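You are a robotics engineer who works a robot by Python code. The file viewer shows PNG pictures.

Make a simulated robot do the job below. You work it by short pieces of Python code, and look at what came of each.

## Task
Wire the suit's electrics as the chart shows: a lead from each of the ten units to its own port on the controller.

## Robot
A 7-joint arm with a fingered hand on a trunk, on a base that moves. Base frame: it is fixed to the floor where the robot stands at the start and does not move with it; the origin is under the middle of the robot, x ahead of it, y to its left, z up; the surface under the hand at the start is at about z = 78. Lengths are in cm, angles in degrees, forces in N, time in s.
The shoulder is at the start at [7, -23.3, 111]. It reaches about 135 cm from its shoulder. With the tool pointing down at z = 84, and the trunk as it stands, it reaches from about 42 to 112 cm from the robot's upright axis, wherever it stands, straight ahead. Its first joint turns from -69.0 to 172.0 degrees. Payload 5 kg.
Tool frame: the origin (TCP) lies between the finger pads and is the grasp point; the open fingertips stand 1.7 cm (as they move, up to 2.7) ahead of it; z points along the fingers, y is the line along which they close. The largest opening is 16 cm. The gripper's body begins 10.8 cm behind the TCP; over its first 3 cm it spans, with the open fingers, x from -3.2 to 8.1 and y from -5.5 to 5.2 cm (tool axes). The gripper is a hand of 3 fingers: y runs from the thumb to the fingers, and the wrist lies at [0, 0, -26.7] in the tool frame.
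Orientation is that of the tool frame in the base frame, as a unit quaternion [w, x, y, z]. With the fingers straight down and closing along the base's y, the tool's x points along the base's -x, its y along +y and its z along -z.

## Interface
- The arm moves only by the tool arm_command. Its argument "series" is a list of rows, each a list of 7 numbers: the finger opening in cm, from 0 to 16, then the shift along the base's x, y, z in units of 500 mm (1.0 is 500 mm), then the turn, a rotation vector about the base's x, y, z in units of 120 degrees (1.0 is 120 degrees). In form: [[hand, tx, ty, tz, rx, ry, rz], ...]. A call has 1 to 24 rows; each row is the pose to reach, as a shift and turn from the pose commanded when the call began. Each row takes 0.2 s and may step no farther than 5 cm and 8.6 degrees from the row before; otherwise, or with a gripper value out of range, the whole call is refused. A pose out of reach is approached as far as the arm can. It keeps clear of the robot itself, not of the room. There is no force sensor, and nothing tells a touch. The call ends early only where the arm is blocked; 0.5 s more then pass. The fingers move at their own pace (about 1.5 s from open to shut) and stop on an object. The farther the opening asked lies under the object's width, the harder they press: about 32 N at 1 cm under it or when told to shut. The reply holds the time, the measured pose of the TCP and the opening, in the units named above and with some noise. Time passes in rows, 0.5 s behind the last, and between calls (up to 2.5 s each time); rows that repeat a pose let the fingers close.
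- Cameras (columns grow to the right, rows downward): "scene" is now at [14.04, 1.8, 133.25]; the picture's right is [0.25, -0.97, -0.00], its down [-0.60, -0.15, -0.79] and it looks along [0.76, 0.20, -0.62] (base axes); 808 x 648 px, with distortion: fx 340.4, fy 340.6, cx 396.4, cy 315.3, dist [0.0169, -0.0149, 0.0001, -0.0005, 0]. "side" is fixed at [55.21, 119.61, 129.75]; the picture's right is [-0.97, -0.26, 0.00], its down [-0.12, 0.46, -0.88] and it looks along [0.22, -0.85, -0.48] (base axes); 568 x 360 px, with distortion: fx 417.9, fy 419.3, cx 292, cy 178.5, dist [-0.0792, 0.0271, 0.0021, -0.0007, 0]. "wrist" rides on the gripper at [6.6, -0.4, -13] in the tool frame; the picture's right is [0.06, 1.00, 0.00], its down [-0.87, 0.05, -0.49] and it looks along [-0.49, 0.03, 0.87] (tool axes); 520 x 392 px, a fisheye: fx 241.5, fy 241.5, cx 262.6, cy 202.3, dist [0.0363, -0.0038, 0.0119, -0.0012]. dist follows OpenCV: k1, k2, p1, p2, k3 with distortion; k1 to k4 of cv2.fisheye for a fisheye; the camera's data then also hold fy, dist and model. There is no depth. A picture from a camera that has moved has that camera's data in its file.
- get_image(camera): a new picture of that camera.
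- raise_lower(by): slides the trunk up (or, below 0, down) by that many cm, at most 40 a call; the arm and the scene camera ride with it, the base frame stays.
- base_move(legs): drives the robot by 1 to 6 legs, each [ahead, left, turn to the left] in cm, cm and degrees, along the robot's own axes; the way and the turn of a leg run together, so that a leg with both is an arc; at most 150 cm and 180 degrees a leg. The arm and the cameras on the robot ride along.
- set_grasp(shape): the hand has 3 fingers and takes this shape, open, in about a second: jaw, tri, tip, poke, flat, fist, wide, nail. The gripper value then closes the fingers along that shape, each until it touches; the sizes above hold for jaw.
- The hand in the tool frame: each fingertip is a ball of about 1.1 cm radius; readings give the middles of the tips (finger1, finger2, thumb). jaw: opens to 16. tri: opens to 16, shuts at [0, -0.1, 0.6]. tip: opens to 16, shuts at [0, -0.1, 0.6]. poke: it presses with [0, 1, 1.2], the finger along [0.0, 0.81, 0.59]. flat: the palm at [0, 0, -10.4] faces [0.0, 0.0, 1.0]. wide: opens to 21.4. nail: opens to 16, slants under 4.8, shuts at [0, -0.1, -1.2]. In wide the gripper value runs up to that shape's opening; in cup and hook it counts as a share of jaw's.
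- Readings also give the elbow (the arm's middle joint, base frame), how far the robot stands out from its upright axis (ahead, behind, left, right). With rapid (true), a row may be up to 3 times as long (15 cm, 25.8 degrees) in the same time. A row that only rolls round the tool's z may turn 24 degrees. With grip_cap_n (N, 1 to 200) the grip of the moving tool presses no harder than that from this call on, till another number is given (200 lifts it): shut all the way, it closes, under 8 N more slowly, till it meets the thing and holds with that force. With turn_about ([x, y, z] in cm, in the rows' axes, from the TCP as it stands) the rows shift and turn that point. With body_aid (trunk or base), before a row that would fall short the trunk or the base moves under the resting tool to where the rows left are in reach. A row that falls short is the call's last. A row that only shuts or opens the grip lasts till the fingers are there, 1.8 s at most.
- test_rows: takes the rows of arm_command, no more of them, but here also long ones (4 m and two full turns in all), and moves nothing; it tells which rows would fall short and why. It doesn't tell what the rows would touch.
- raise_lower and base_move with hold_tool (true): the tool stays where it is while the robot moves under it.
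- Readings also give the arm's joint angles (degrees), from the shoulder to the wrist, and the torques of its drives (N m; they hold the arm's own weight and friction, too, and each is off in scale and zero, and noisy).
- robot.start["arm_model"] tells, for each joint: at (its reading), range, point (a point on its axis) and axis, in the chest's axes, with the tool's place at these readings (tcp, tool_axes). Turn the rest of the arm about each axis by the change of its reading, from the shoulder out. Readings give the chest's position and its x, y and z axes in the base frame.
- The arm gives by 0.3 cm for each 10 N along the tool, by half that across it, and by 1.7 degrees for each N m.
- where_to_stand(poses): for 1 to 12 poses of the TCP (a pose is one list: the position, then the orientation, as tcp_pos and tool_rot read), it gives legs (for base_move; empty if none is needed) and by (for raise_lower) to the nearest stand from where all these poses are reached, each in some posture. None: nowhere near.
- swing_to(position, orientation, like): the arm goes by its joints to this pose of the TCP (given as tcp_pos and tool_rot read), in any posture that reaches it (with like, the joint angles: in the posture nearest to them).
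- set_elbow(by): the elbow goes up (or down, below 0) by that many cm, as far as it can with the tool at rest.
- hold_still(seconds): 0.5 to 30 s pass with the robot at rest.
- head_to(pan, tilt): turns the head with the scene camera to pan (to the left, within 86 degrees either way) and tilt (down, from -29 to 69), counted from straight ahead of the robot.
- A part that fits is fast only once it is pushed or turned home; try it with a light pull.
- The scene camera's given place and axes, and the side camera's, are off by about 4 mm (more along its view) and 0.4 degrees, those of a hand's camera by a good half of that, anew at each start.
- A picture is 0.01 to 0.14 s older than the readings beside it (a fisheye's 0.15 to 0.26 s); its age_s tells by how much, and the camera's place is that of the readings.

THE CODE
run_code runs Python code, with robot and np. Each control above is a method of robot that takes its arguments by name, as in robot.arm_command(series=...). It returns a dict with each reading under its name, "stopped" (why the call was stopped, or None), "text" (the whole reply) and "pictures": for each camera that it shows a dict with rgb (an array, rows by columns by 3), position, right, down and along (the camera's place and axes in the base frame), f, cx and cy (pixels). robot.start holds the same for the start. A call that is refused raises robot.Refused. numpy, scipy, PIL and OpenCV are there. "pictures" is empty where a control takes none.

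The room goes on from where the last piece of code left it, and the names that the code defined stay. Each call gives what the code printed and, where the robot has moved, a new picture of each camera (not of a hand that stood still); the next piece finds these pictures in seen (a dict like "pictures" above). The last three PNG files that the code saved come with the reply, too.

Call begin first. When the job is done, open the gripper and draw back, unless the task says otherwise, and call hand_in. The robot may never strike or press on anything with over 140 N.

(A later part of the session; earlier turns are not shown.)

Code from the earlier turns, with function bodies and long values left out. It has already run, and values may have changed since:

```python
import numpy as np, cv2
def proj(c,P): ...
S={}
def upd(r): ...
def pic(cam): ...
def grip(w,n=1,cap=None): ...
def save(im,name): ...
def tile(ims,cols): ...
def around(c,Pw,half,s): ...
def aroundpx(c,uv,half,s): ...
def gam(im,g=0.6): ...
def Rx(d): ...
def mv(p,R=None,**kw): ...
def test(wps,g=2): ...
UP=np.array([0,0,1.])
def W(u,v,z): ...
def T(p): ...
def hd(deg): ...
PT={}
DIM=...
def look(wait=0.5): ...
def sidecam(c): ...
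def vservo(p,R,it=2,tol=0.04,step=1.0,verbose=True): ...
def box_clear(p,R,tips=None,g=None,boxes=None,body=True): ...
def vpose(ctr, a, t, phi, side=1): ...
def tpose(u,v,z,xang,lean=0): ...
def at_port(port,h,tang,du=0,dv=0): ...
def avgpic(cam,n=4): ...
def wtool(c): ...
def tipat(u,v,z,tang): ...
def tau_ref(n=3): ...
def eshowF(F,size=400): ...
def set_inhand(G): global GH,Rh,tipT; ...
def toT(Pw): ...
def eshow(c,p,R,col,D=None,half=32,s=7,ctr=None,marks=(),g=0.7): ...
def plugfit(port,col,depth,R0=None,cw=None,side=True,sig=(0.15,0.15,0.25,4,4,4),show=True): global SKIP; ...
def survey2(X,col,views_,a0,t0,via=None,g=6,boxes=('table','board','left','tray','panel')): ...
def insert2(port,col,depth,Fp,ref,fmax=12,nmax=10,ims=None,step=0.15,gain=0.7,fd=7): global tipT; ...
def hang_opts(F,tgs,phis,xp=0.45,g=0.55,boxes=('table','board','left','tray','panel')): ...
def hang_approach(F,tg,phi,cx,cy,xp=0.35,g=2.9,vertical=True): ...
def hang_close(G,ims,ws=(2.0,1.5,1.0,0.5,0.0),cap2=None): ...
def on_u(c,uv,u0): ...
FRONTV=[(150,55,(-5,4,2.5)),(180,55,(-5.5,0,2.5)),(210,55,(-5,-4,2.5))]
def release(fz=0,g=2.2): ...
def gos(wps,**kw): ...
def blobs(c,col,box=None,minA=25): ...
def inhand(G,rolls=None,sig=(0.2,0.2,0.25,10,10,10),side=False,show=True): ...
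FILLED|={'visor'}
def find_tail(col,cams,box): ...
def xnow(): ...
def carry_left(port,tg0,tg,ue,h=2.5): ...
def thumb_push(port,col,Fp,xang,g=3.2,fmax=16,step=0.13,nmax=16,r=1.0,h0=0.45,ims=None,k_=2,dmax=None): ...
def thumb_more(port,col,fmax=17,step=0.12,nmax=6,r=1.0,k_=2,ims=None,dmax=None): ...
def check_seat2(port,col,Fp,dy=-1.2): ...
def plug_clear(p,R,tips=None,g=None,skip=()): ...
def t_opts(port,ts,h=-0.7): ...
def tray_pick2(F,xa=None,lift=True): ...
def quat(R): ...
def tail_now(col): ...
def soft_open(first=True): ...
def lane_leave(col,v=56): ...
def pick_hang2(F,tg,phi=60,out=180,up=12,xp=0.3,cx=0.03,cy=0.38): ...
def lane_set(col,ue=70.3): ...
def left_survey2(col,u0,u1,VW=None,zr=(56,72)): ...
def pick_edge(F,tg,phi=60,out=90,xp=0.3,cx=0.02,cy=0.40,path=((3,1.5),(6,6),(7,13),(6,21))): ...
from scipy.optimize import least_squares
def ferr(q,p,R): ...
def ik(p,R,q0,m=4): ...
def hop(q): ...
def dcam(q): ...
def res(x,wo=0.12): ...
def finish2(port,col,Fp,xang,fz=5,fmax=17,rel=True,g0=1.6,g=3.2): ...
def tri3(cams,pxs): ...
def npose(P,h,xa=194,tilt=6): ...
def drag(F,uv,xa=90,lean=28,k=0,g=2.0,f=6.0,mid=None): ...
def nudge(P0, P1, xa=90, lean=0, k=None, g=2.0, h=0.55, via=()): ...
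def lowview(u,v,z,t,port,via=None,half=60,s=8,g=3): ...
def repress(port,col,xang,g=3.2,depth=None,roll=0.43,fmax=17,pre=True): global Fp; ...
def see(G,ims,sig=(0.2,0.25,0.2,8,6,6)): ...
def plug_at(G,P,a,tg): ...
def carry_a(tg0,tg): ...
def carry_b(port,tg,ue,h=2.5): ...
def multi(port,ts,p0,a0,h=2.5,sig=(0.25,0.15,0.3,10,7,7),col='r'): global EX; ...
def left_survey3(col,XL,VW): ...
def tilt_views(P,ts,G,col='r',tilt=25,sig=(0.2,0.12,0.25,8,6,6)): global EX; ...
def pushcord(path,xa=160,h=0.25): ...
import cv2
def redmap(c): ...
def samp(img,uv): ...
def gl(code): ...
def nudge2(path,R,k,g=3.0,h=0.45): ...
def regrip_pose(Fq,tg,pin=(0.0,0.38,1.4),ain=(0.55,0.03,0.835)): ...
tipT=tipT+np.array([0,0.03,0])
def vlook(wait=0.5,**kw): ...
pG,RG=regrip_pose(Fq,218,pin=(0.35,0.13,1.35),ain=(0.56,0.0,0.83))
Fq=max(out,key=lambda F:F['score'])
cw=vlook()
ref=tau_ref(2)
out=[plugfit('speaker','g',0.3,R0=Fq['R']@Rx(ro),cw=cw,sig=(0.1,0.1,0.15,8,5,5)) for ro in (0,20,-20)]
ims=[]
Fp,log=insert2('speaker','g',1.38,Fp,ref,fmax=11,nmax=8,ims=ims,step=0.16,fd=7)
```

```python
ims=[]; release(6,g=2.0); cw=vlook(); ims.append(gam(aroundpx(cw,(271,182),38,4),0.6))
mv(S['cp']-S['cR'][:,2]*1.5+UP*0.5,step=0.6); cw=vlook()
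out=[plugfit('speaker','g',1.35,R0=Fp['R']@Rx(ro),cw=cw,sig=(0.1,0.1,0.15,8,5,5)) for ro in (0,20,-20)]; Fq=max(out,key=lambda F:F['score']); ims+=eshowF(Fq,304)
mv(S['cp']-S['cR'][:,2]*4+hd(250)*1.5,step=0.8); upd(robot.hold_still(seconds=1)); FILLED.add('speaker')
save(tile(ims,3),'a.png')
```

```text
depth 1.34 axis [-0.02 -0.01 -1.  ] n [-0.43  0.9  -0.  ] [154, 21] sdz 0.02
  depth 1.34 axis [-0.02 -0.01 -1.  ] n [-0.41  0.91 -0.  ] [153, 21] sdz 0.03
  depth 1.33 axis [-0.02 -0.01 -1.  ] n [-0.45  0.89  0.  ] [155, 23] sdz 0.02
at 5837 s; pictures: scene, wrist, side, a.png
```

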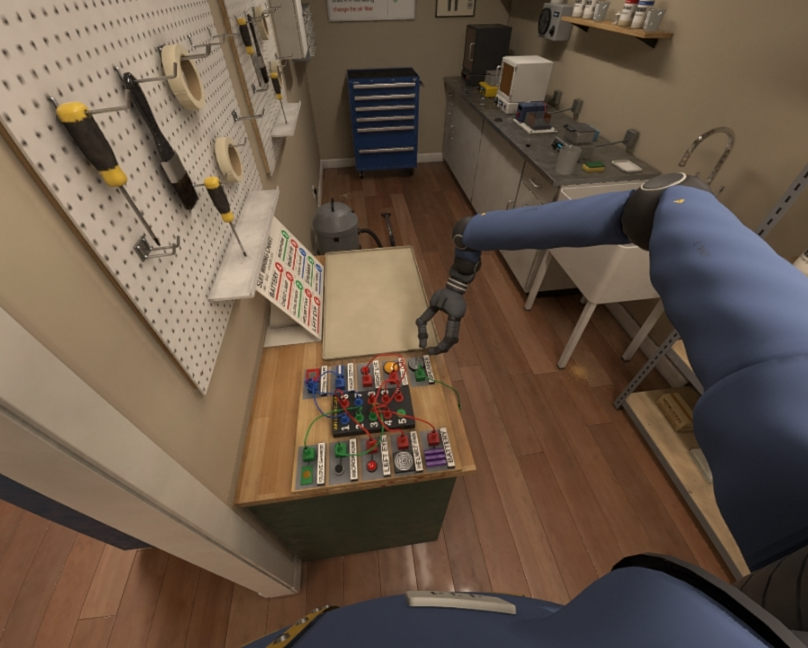

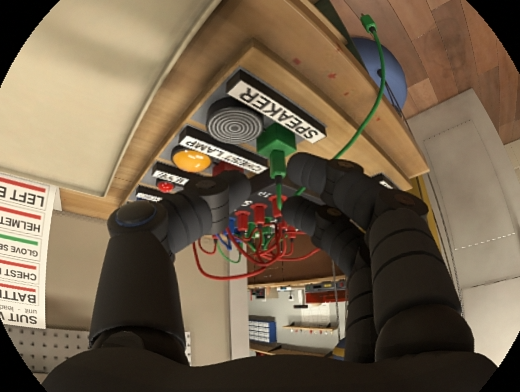

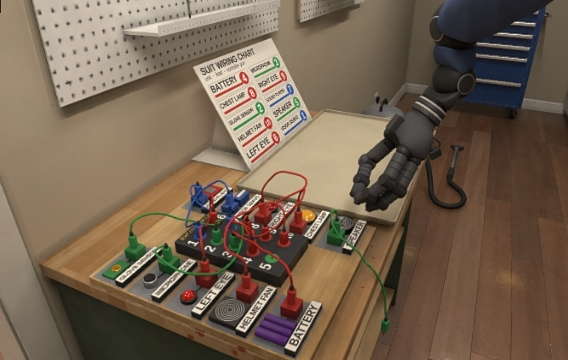

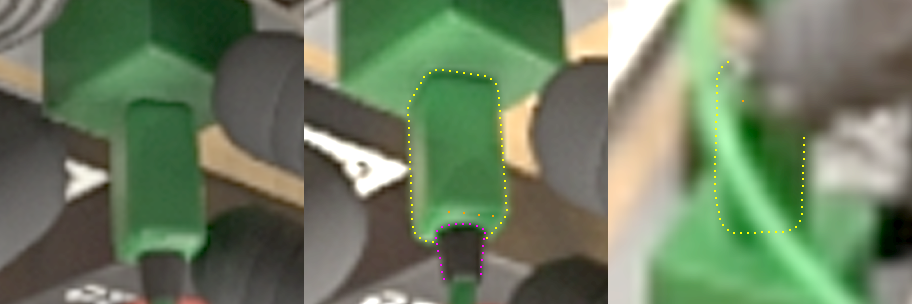

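```python
cs_=pic('scene'); cd=sidecam(pic('side')); cw=look(); r=find_tail('g',[cs_,cd,cw],[(37,46),(64,78),(62,77)]); print(r); XL=r[0]; print(FRONTV)
wps=[(S['cp']+UP*4-S['cR'][:,2]*3,S['cR']),tpose(36,62,95,190),vpose(W(33,XL[1],XL[2]+8),-UP,hd(180),55),vpose(W(35,XL[1],XL[2]+2.5),-UP,hd(180),55)]
print(test(wps,g=7)[:200], box_clear(*wps[-1],g=7))
```

```text
(array([nan, nan, nan]), 0.0, np.float64(nan))
[(150, 55, (-5, 4, 2.5)), (180, 55, (-5.5, 0, 2.5)), (210, 55, (-5, -4, 2.5))]
Traceback (most recent call last):
  File "code514", line 3, in <module>
    print(test(wps,g=7)[:200], box_clear(*wps[-1],g=7))
          ~~~~^^^^^^^^^
Refused: NaN is not a number from -3 to 3
at 5838 s; pictures: scene, wrist, side
```

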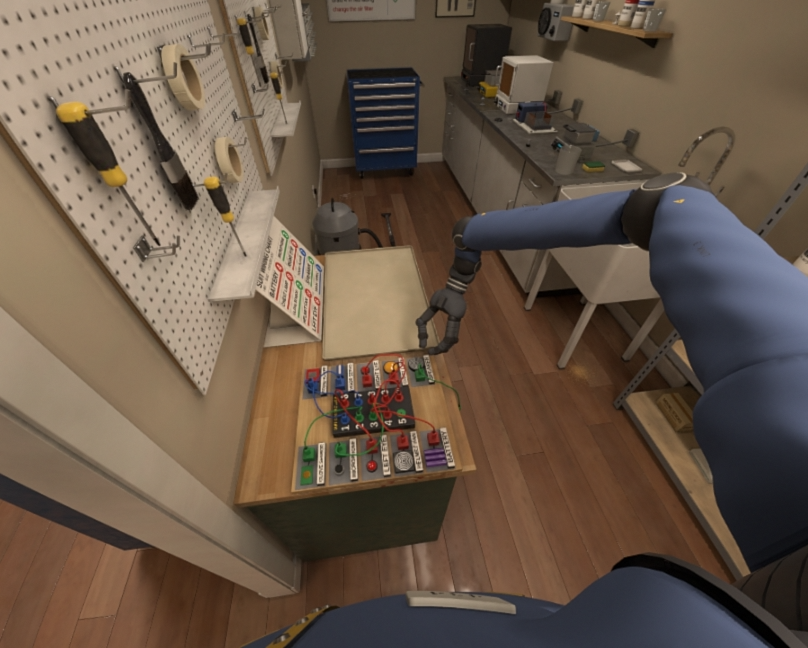

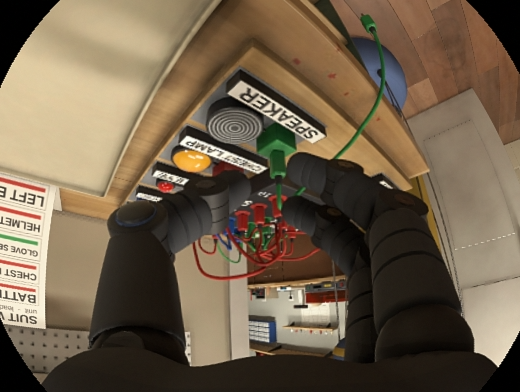

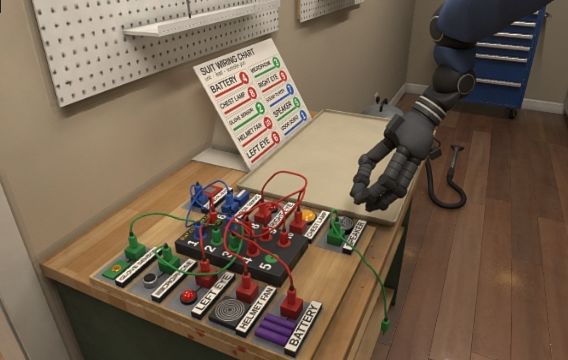

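```python
s=least_squares(lambda X:np.r_[proj(cd,X)[0]-[385,326],proj(cw,X)[0]-[367,21]],W(42,70,70)); XL=T(s.x); print(XL,s.fun)
wps=[(S['cp']+UP*4-S['cR'][:,2]*3,S['cR']),tpose(36,62,95,190),vpose(W(33,XL[1],XL[2]+8),-UP,hd(180),55),vpose(W(35,XL[1],XL[2]+2.5),-UP,hd(180),55)]
print(test(wps,g=7)[:200], box_clear(*wps[-1],g=7))
gos(wps,g=7,step=2.2,astep=4); cw=look(1.0)
px,r_=blobs(cw,'g',(215,110,320,235)); X=on_u(cw,px,XL[0]); print(px,r_,T(X)); assert r_>1
F=survey2(X,'g',FRONTV,-UP,hd(180),g=7)
hang_opts(F,range(150,231,10),(50,55,60),xp=0.5)
```

```text
[41.44 69.07 66.86] [ 0.62  0.16 -0.33  0.28]
every row is in reach
fingertips at the last pose, as now bent (base frame): [[44.9, 64.4, 68.4], [47.4, 63.9, 70.0], [45.3, 59.9, 69.3]] {'table': 8.34, 'tray': 14.8, 'board': 13.27, 'ctl': 22.56, 'left': 16.2, 'right': 16.39, 'wall': 65.74, 'shelf': 67.33, 'panel': 16.31, 'chart': 52.08, 'shelves': 15.7, 'jamb': 67.32}
(267.0, 204.0) 8.595000267028809 [41.44 69.12 67.32]
 plug [41.22 69.14 67.33] a [ 0. -0. -1.] w [-0.31 -0.95 -0.  ] [145, 147, 133] rms 0.25 sd [0.06 0.04 0.05 1.42 0.41 0.27] [339, 338, 335, 328, 314]
150 roll -12 [(50, 1.86, 0.06, 0.11), (55, 1.47, 0.02, 0.14), (60, 1.08, 0.0, 0.16)]
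160 roll -2 [(50, 2.72, 0.02, 0.06), (55, 2.27, 0.0, 0.1), (60, 1.81, 0.0, 0.13)]
170 roll 8 [(50, 3.69, -0.06, 0.09), (55, 3.16, -0.02, 0.11), (60, 2.65, 0.0, 0.14)]
180 roll 18 [(50, 4.36, -0.06, 0.15), (55, 3.99, -0.02, 0.19), (60, 3.48, 0.02, 0.22)]
190 roll 28 [(50, 4.87, -0.02, 0.26), (55, 4.39, 0.02, 0.31), (60, 3.86, 0.06, 0.34)]
200 roll 38 [(50, 3.88, 0.0, 0.34), (55, 3.38, 0.02, 0.38), (60, 2.88, 0.04, 0.41)]
210 roll 48 [(50, 2.91, 0.0, 0.36), (55, 2.45, -0.02, 0.4), (60, 2.0, -0.02, 0.43)]
220 roll 58 [(50, 2.04, 0.0, 0.31), (55, 1.54, -0.02, 0.35), (60, 1.07, -0.06, 0.38)]
230 roll 68 [(50, 1.17, 0.06, 0.21), (55, 0.69, 0.0, 0.25), (60, 0.21, -0.04, 0.28)]
at 5853 s; pictures: scene, wrist, side, a.png
```

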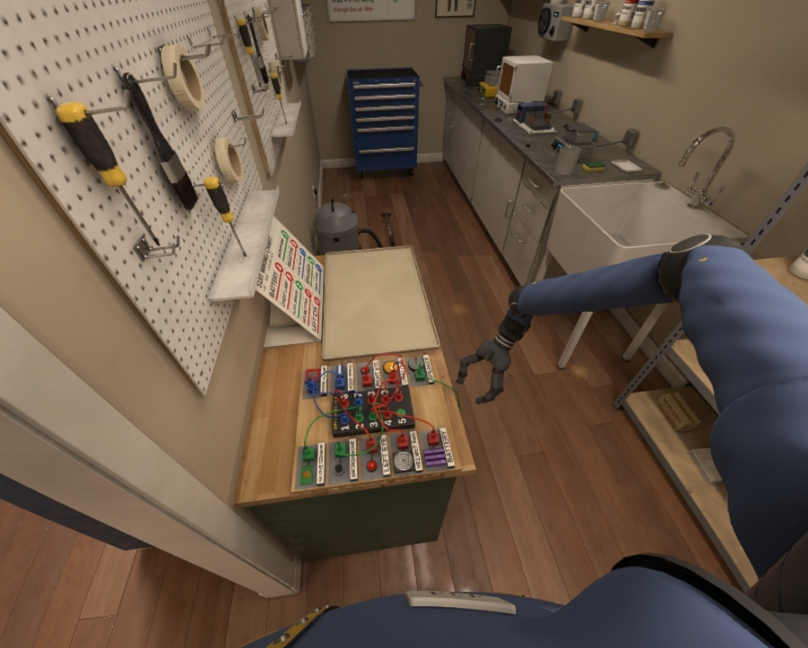

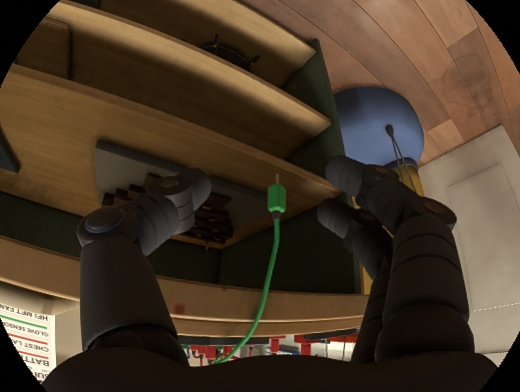

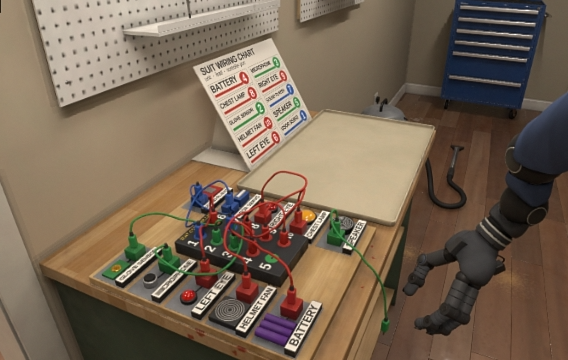

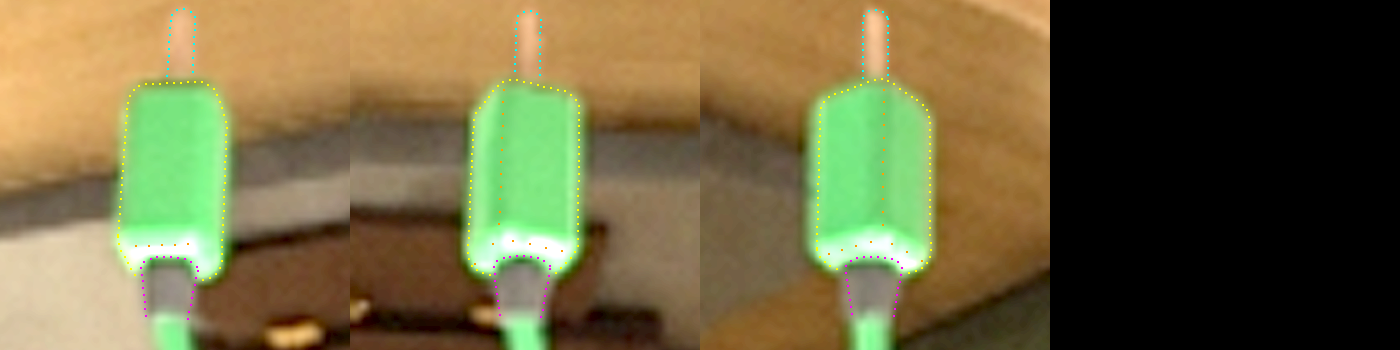

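```python
G,ims=hang_approach(F,188,55,0.02,0.28,xp=0.5,g=2.8,vertical=False)
G=hang_close(G,ims,ws=(1.7,1.2,0.7,0.0),cap2=5.5)
```

```text
refit [41.07 69.05 67.39] [ 0.01  0.   -1.  ] [-0.34 -0.94 -0.01] [184, 143, 153, 155] 0.25
 in hand [0.23 0.33 0.97] a [0.55 0.01 0.84] w [ 0.42 -0.87 -0.27] [216] rms 0.18 [(np.float64(156.1), 0.0, 0.0), (np.float64(156.1), 0.0, 0.0), (np.float64(156.0), 0.0, 0.0)]
 want [0.3  0.28 0.95]
1.7 [ 1.87  1.93 -2.12]
1.2 [ 1.41  1.6  -1.49]
0.7 [ 1.34  1.44 -1.49]
0.0 [ 1.34  1.44 -1.49]
[ 1.21  1.38 -1.53]
 in hand [0.19 0.29 1.06] a [0.56 0.07 0.83] w [ 0.5  -0.82 -0.27] [150] rms 0.22 [(np.float64(99.0), 0.0, 0.0), (np.float64(99.0), 0.0, 0.0), (np.float64(99.0), 0.0, 0.0), (np.float64(99.0), 0.0, 0.0), (np.float64(99.0), 0.0, 0.0)]
at 5867 s; pictures: scene, wrist, side, a.png
```

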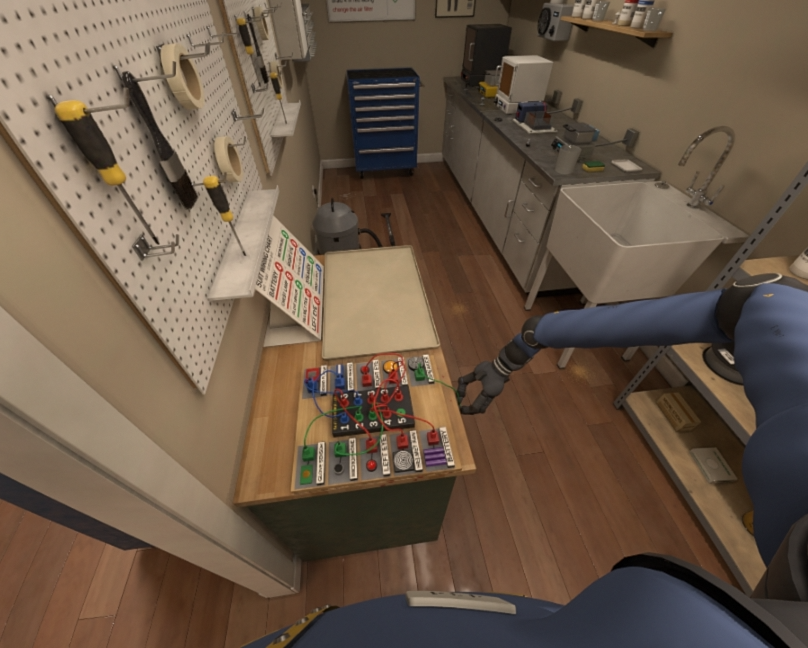

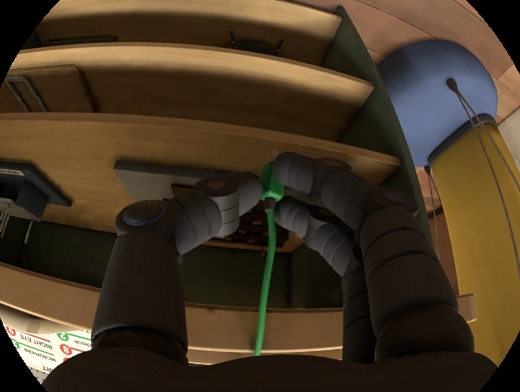

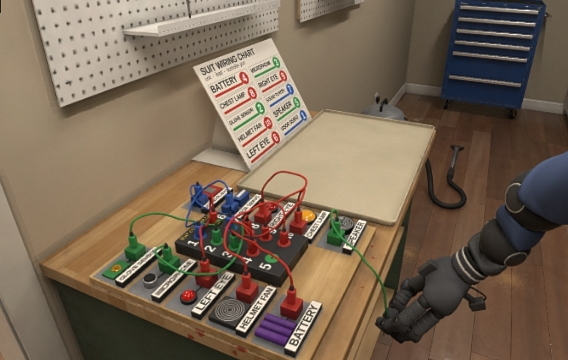

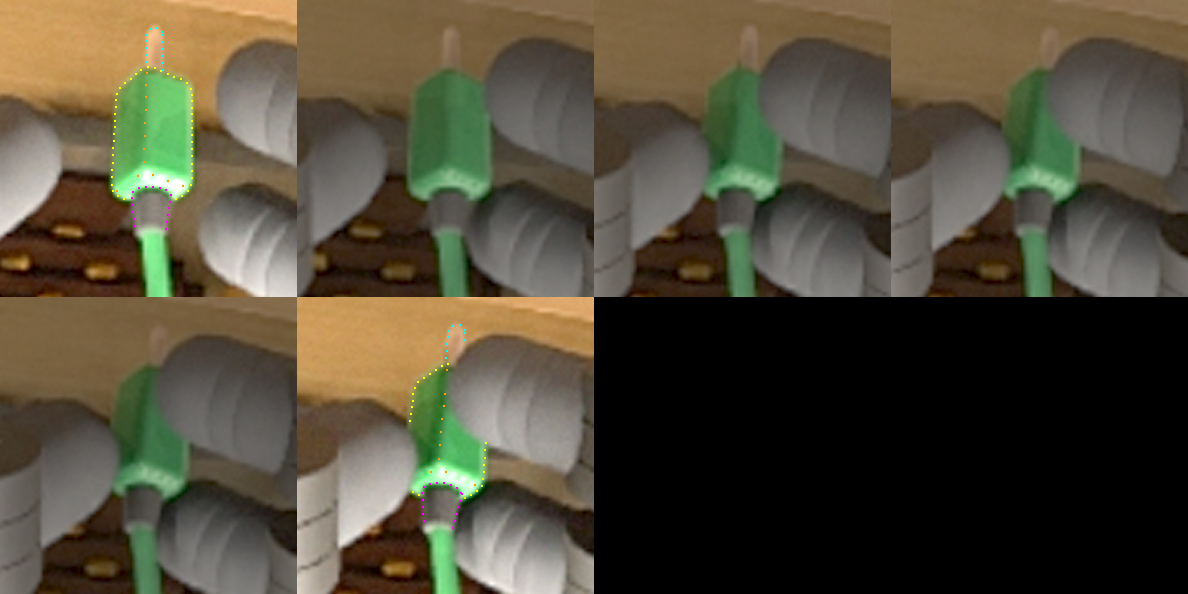

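```python
set_inhand(G); print(T(S['cp']+S['cR']@tipT))
wps=[tipat(40,69,67,188),tipat(37.5,69.5,76,185),tipat(38,71,85,178),tipat(45,74,88,170),tipat(52,75.5,87,165)]
print(test(wps,g=0)[:60]); gos(wps,step=1.1,astep=3); upd(robot.hold_still(seconds=0.6))
G=inhand(GH,side=True); t_opts('p5',range(130,221,10),h=-1.2)
cw=S['cw']; save(tile([gam(aroundpx(cw,(271,180),40,7),0.6),eshow(wtool(cw),GH['p'],GH['R'],'g',half=40,s=7,ctr=(271,180)),gam(around(sidecam(avgpic('side',2)[0]),W(58,75,86),70,4),0.7)],3),'a.png')
```

```text
tipT [1.68 0.46 3.27] axis [0.56 0.07 0.83] t [ 0.83 -0.04 -0.56]
[41.35 69.34 64.84]
every row is in reach
fingertips at the last pose, as now be
 in hand [0.23 0.29 0.98] a [0.52 0.05 0.85] w [ 0.34 -0.93 -0.15] [138, 8] [115, 115, 95, 93] [ 1.21  1.38 -1.42]
 tipT [1.63 0.43 3.25] axis [0.52 0.05 0.85] t [ 0.85 -0.03 -0.52]
130 {'p4': 0.22, 'fan': 1.44, 'p10': 2.18} {'board': 3.11, 'left': 2.73, 'right': 7.86}
140 {'p4': 0.29, 'fan': 1.4, 'p10': 1.9} {'board': 3.11, 'left': 2.72, 'right': 7.64}
150 {'p4': 0.36, 'p10': 1.65, 'fan': 1.75} {'board': 3.11, 'left': 2.75, 'right': 7.45}
160 {'p4': 0.5, 'p10': 1.43, 'fan': 2.27} {'board': 3.11, 'left': 2.83, 'right': 7.3}
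170 {'p4': 0.71, 'p10': 1.18, 'fan': 2.88} {'board': 3.11, 'left': 2.95, 'right': 7.2}
180 {'p10': 0.96, 'p4': 0.96, 'fan': 3.04} {'board': 3.11, 'left': 3.08, 'right': 7.05}
190 {'p10': 0.77, 'p4': 1.24, 'p9': 2.9} {'board': 3.11, 'left': 3.27, 'right': 6.83}
200 {'p10': 0.57, 'p4': 1.54, 'p9': 2.66} {'board': 3.11, 'left': 3.54, 'right': 6.69}
210 {'p10': 0.49, 'p4': 1.55, 'p9': 2.39} {'board': 3.11, 'left': 3.88, 'right': 6.64}
220 {'p10': 0.61, 'p4': 1.26, 'p9': 2.13} {'board': 3.11, 'left': 3.86, 'right': 6.68}
at 5878 s; pictures: scene, wrist, side, a.png
```

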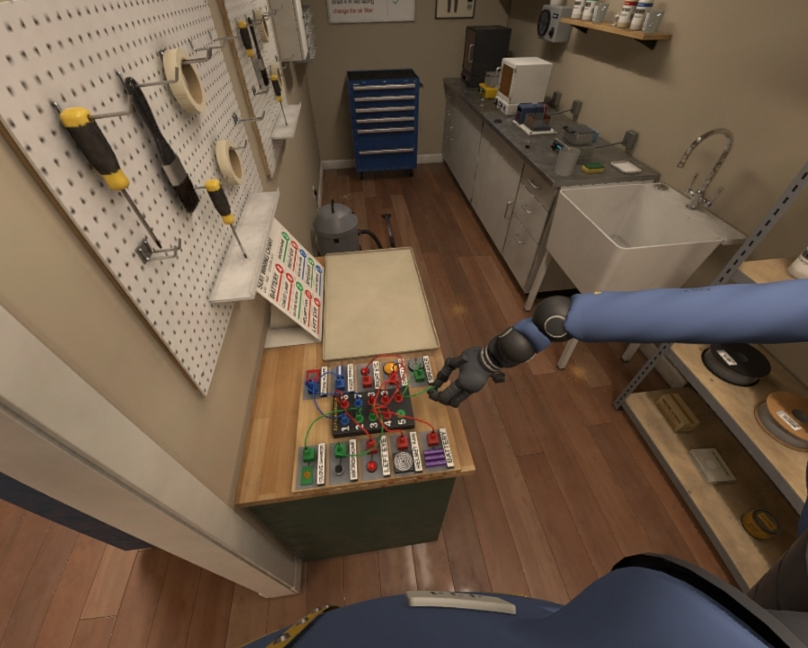

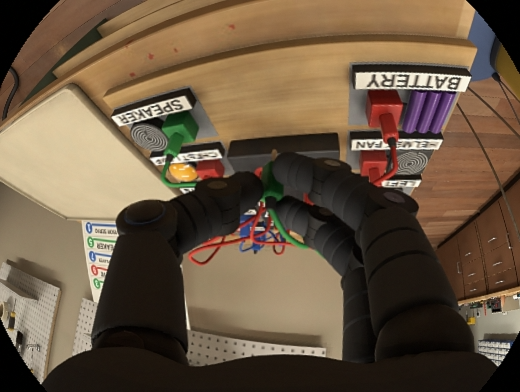

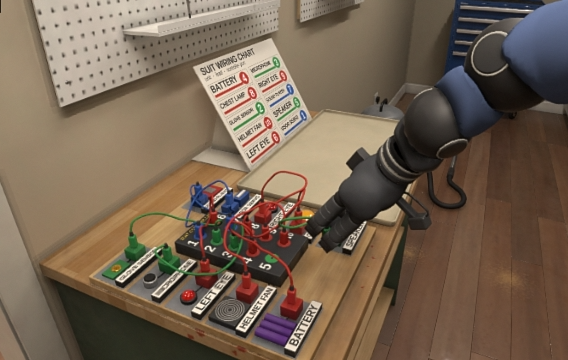

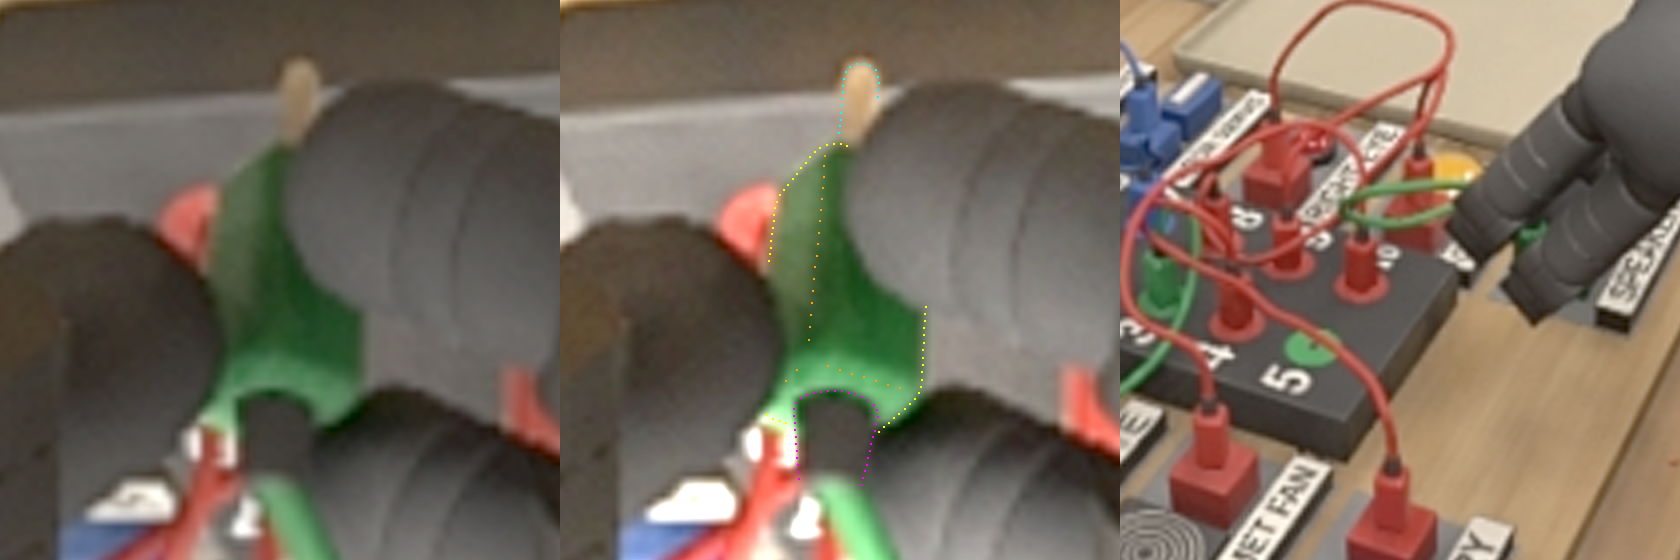

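```python
wps=[tipat(55,76,90,175),tipat(59.5,76.5,89,183),at_port('p5',2.8,183)]
gos(wps,step=0.9,astep=3); upd(robot.hold_still(seconds=0.6))
G=inhand(GH,side=True); cw=S['cw']; print(cw['nl'],T(S['vp']-S['mp']))
save(tile([gam(aroundpx(cw,(271,180),93,3),0.6),eshow(wtool(cw),GH['p'],GH['R'],'g',half=40,s=7,ctr=(271,180)),gam(around(sidecam(avgpic('side',2)[0]),W(60,75,86),56,5),0.7)],3),'a.png')
```

```text
in hand [0.15 0.3  1.19] a [0.53 0.05 0.85] w [ 0.36 -0.92 -0.17] [116, 9] [106, 94, 94, 90] [ 1.21  1.38 -1.42]
 tipT [1.55 0.42 3.46] axis [0.53 0.05 0.85] t [ 0.85 -0.03 -0.53]
25 [ 0.23 -0.1  -0.12]
at 5883 s; pictures: scene, wrist, side, a.png
```

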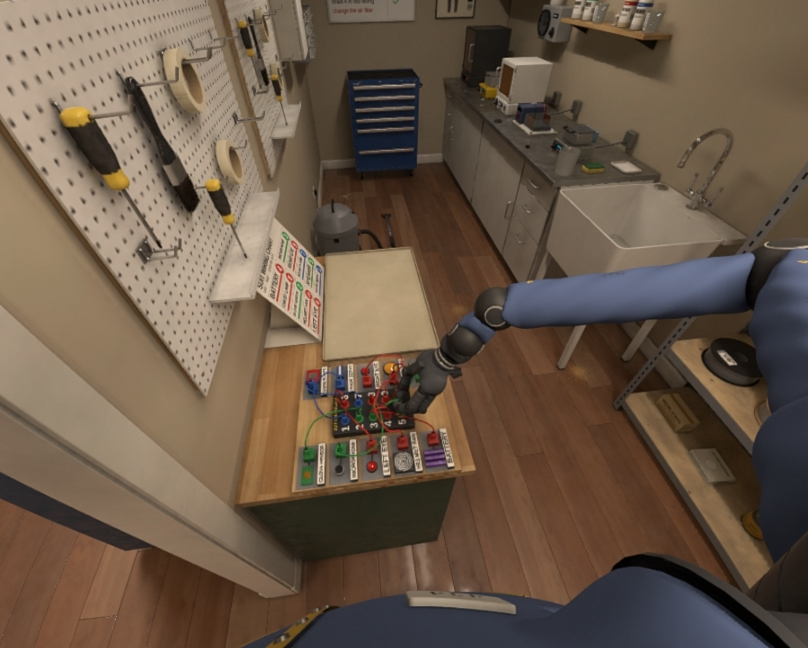

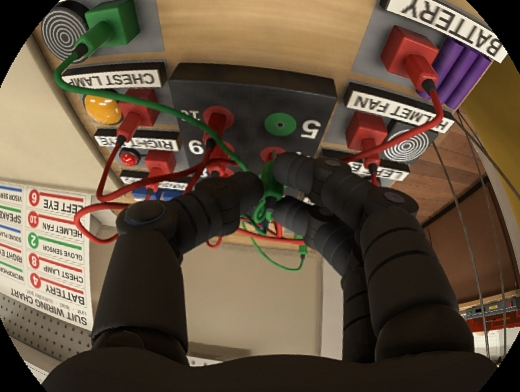

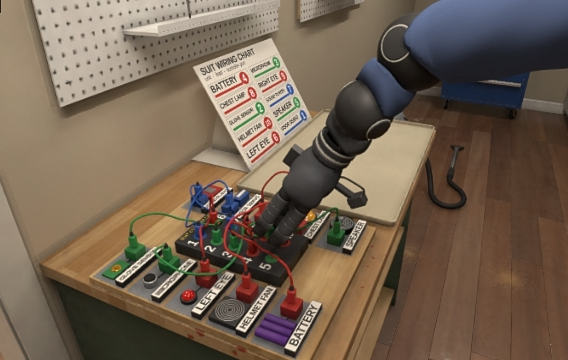

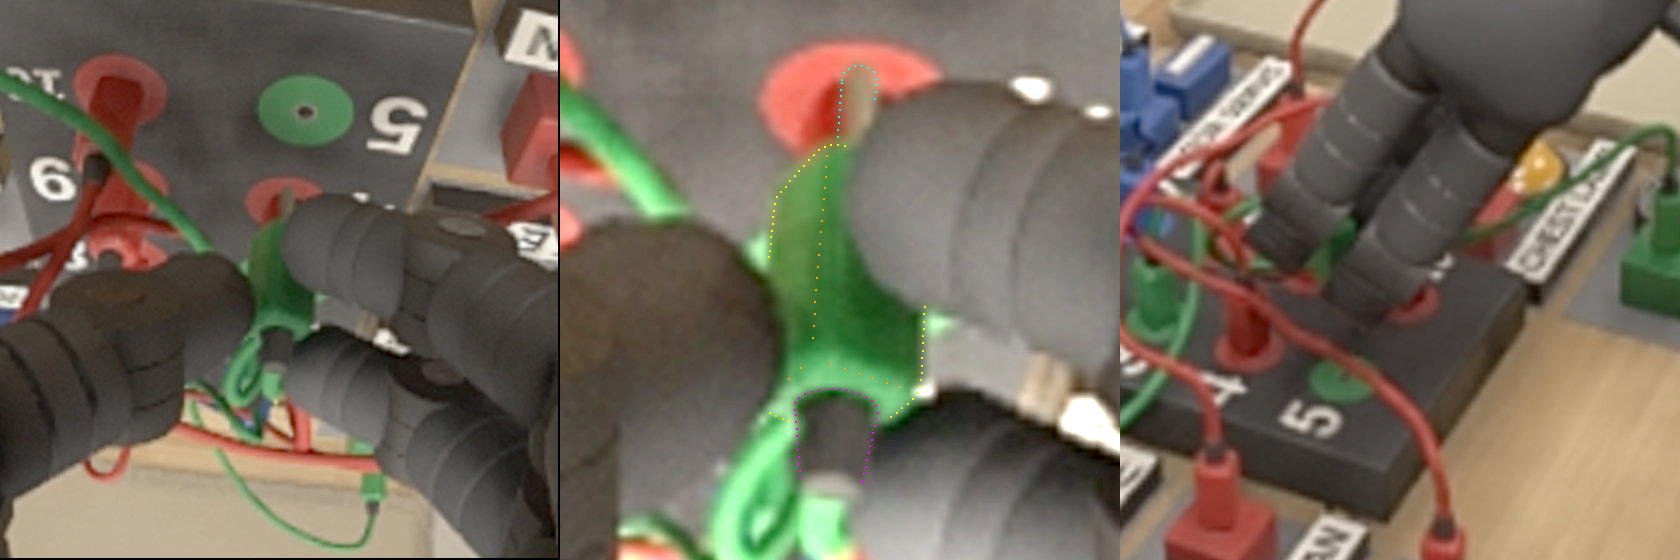

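```python
G=multi('p5',(183,165,150),[0.2,0.29,1.06],[0.54,0.05,0.84],h=2.2,sig=(0.12,0.1,0.2,5,4,4),col='g')
```

```text
[ 1.21  1.38 -1.42]
[ 1.21  1.38 -1.42]
[ 1.21  1.38 -1.42]
[0.17 0.29 1.12] [0.53 0.05 0.85] [ 0.78  0.36 -0.51] [126, 121, 120, 9, 0, 4] 262.4 [1.58 0.42 3.39]
[0.09 0.32 1.37] [0.56 0.06 0.83] [ 0.58  0.69 -0.44] [108, 105, 107, 7, 0, 2] 232.5 [1.58 0.47 3.58]
[0.13 0.32 1.27] [0.55 0.05 0.83] [ 0.38  0.87 -0.3 ] [103, 109, 100, 8, 0, 2] 224.1 [1.6  0.46 3.5 ]
[0.19 0.29 1.11] [0.53 0.04 0.85] [ 0.8   0.31 -0.51] [108, 104, 101, 7, 0, 3] 223.4 [1.59 0.41 3.38]
at 5890 s; pictures: scene, wrist, side, a.png
```

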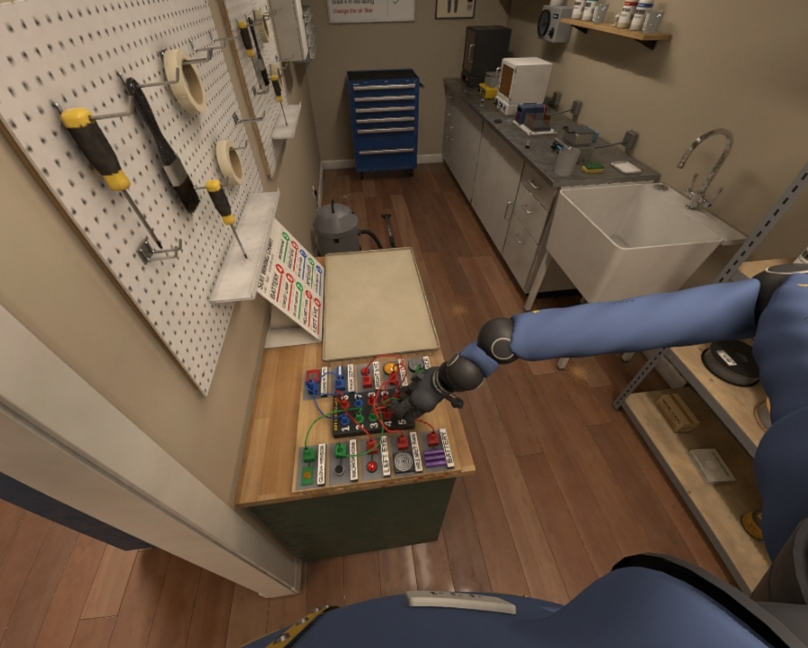

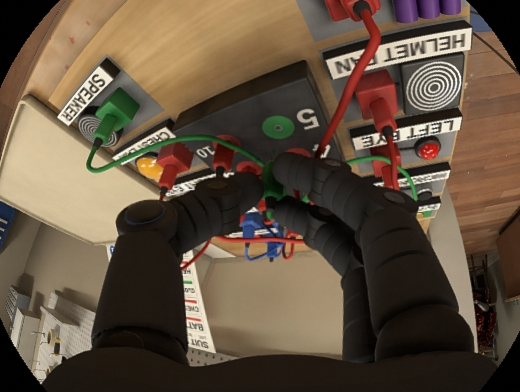

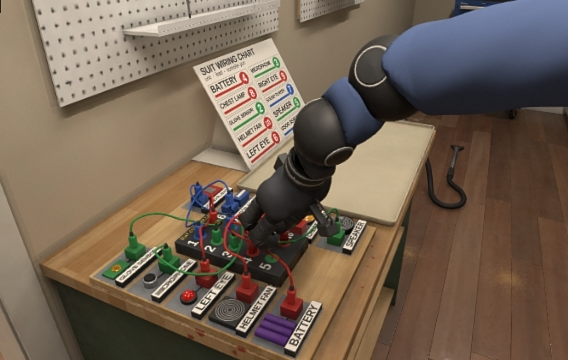

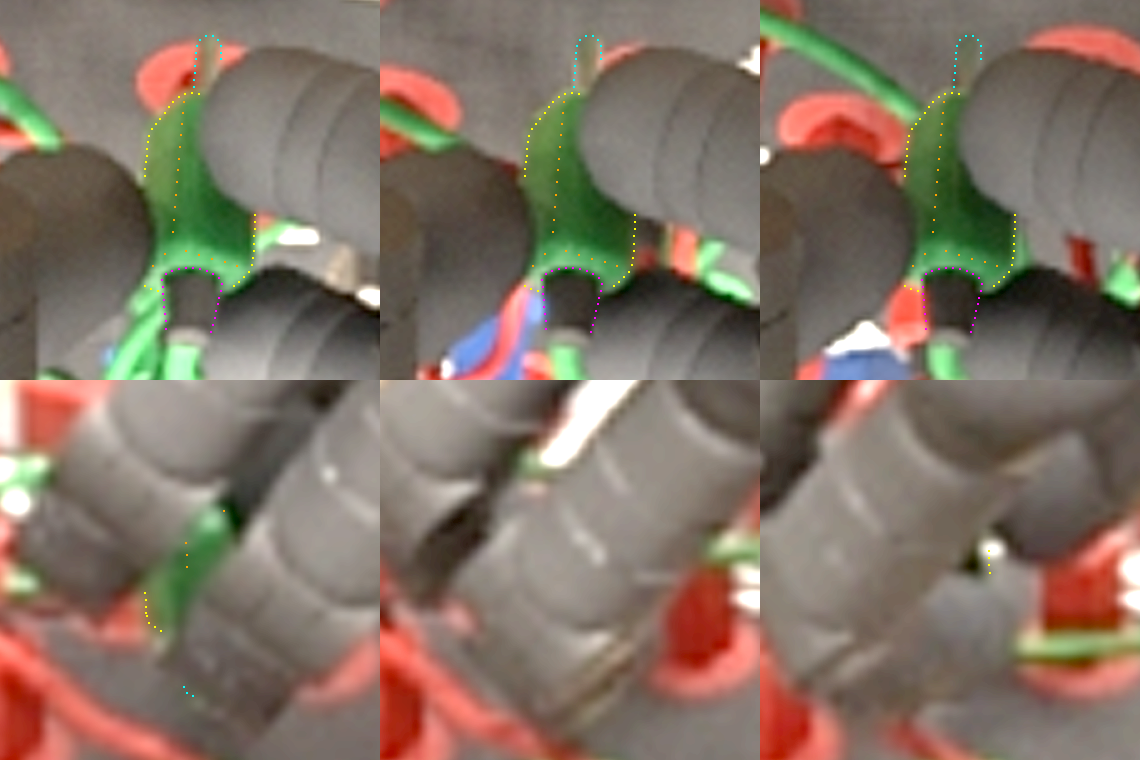

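```python
set_inhand(G)
gos([at_port('p5',3.5,165),tipat(56,76,88,180)],step=0.9,astep=3)
G=tilt_views((53,76,87.5),(190,215),GH,col='g',tilt=22,sig=(0.15,0.1,0.2,6,4,4))
```

```text
tipT [1.58 0.42 3.39] axis [0.53 0.05 0.85] t [ 0.85 -0.03 -0.53]
[ 1.21  1.38 -1.42] [ 0.22 -0.14 -0.09]
[ 1.21  1.38 -1.42] [ 0.12 -0.14 -0.01]
[0.14 0.31 1.31] [0.56 0.04 0.83] [ 0.67  0.57 -0.48] [131, 146, 41, 36] 273.8 [1.63 0.42 3.52]
[0.14 0.3  1.31] [0.56 0.04 0.83] [ 0.66  0.58 -0.47] [129, 144, 40, 37] 273.3 [1.63 0.41 3.52]
[0.14 0.3  1.3 ] [0.56 0.04 0.83] [ 0.75  0.41 -0.52] [123, 126, 38, 36] 267.8 [1.63 0.39 3.51]
[0.15 0.29 1.27] [0.56 0.03 0.83] [ 0.79  0.3  -0.54] [126, 134, 35, 32] 242.9 [1.64 0.38 3.49]
at 5899 s; pictures: scene, wrist, side, a.png
```

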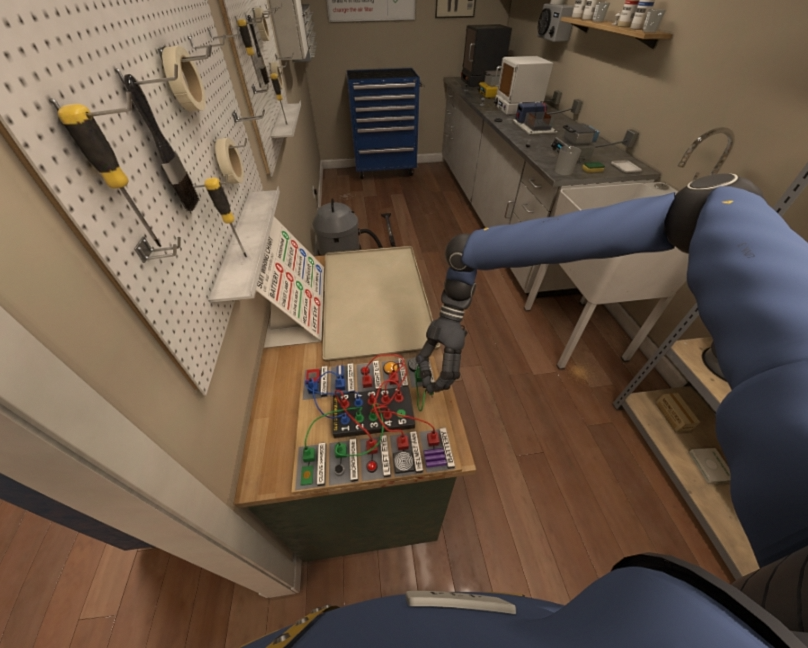

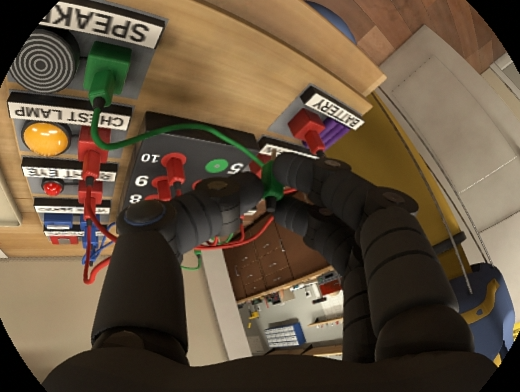

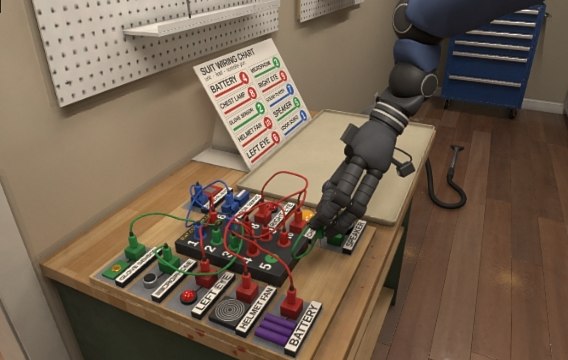

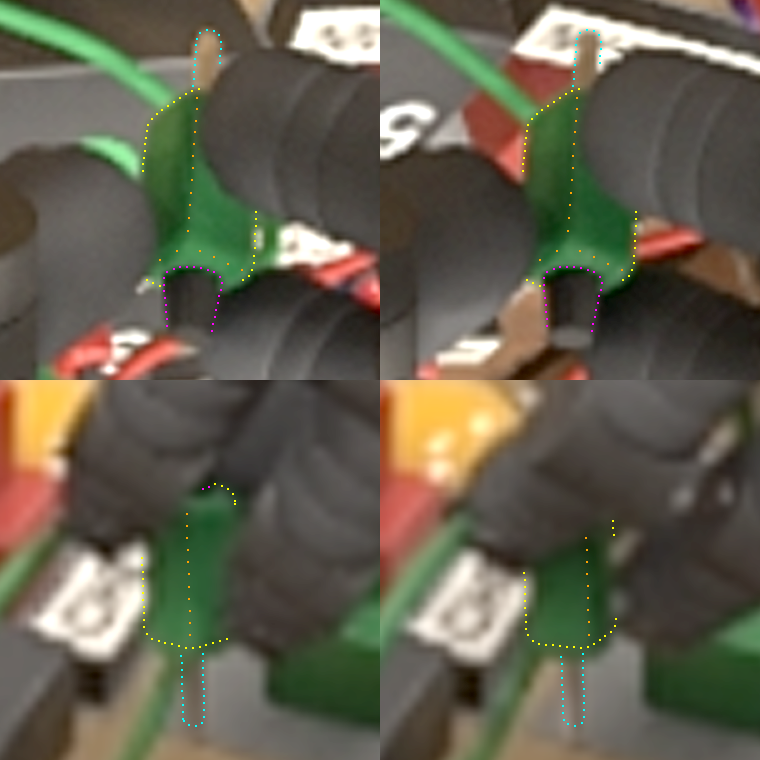

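```python
set_inhand(G)
gos([tipat(53,76,91,185),tipat(56,76,92,178),tipat(60.5,76.5,90,183),at_port('p5',2.6,186)],step=0.9,astep=3); upd(robot.hold_still(seconds=0.6))
cw=vservo(*at_port('p5',1.2,186),it=1); print(S['tips'][:,1])
save(tile([gam(aroundpx(cw,(271,180),93,3),0.6),eshow(wtool(cw),GH['p'],GH['R'],'g',half=40,s=7,ctr=(271,180),marks=[toT(W(*PT['p5']))]),gam(around(sidecam(avgpic('side',2)[0]),W(60,75,86),56,5),0.7)],3),'a.png')
```

```text
tipT [1.63 0.42 3.52] axis [0.56 0.04 0.83] t [ 0.83 -0.03 -0.56]
  vservo [-0.24  0.12 -0.04] [-0.08  0.1  -0.11] 28
  vservo [0.09 0.05 0.02] [-0.07  0.09 -0.11] 28
[ 1.21  1.38 -1.42]
at 5909 s; pictures: scene, wrist, side, a.png
```

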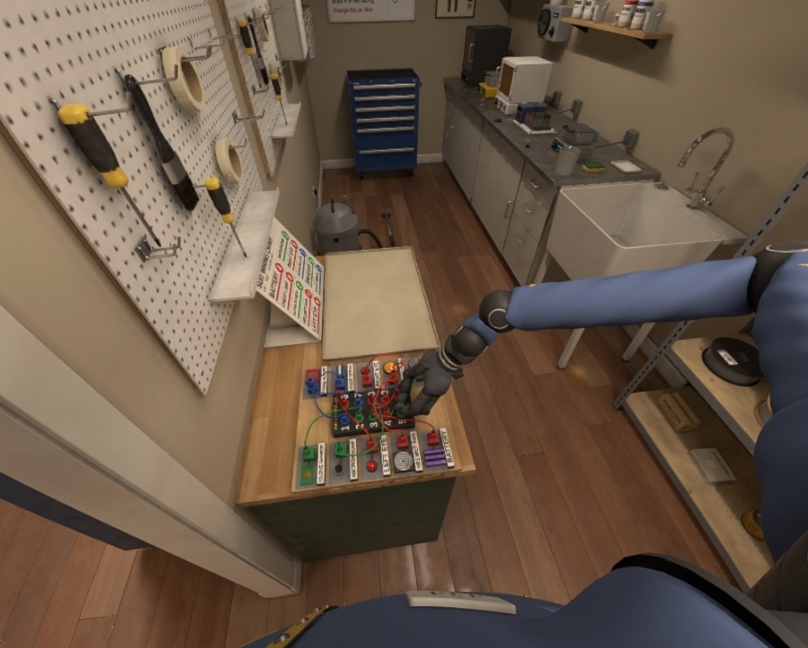

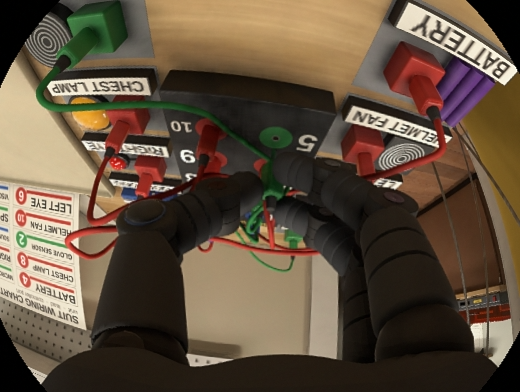

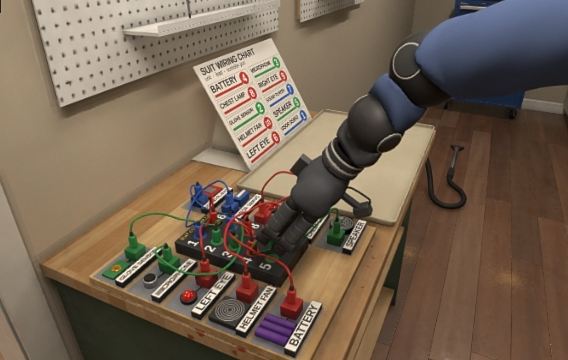

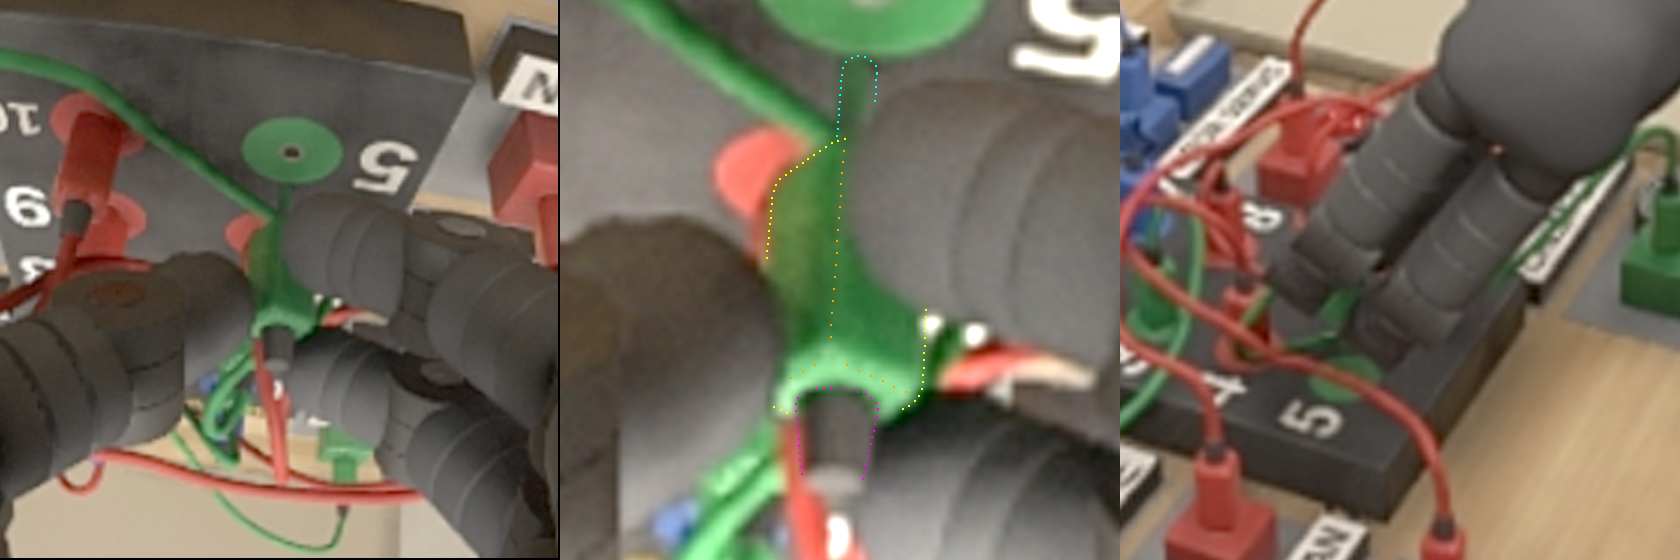

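```python
cd=sidecam(avgpic('side',3)[0]); cs_=avgpic('scene',3)[0]; X=W(*PT['p5'])+UP*1.5
def marks(c,X,half,s,pts):
    im=gam(around(c,X,half,s),0.6).copy(); c0=np.round(proj(c,X)[0])
    for P,col in pts:
        q=(proj(c,P)[0]-c0+half+0.5)*s; cv2.circle(im,(int(q[0]),int(q[1])),3,col,-1)
    return im
H=W(*PT['p5']); pts=[(H,(255,255,0))]+[(H+hd(0)*d+UP*h,(0,255,255) if h else (255,0,255)) for d in (1,2) for h in (0,1,2)]
save(tile([marks(cd,X,30,10,pts),marks(cs_,X,30,10,pts),marks(cw,X,50,6,pts)],3),'a.png')
```

```text
at 5909 s; pictures: a.png
```

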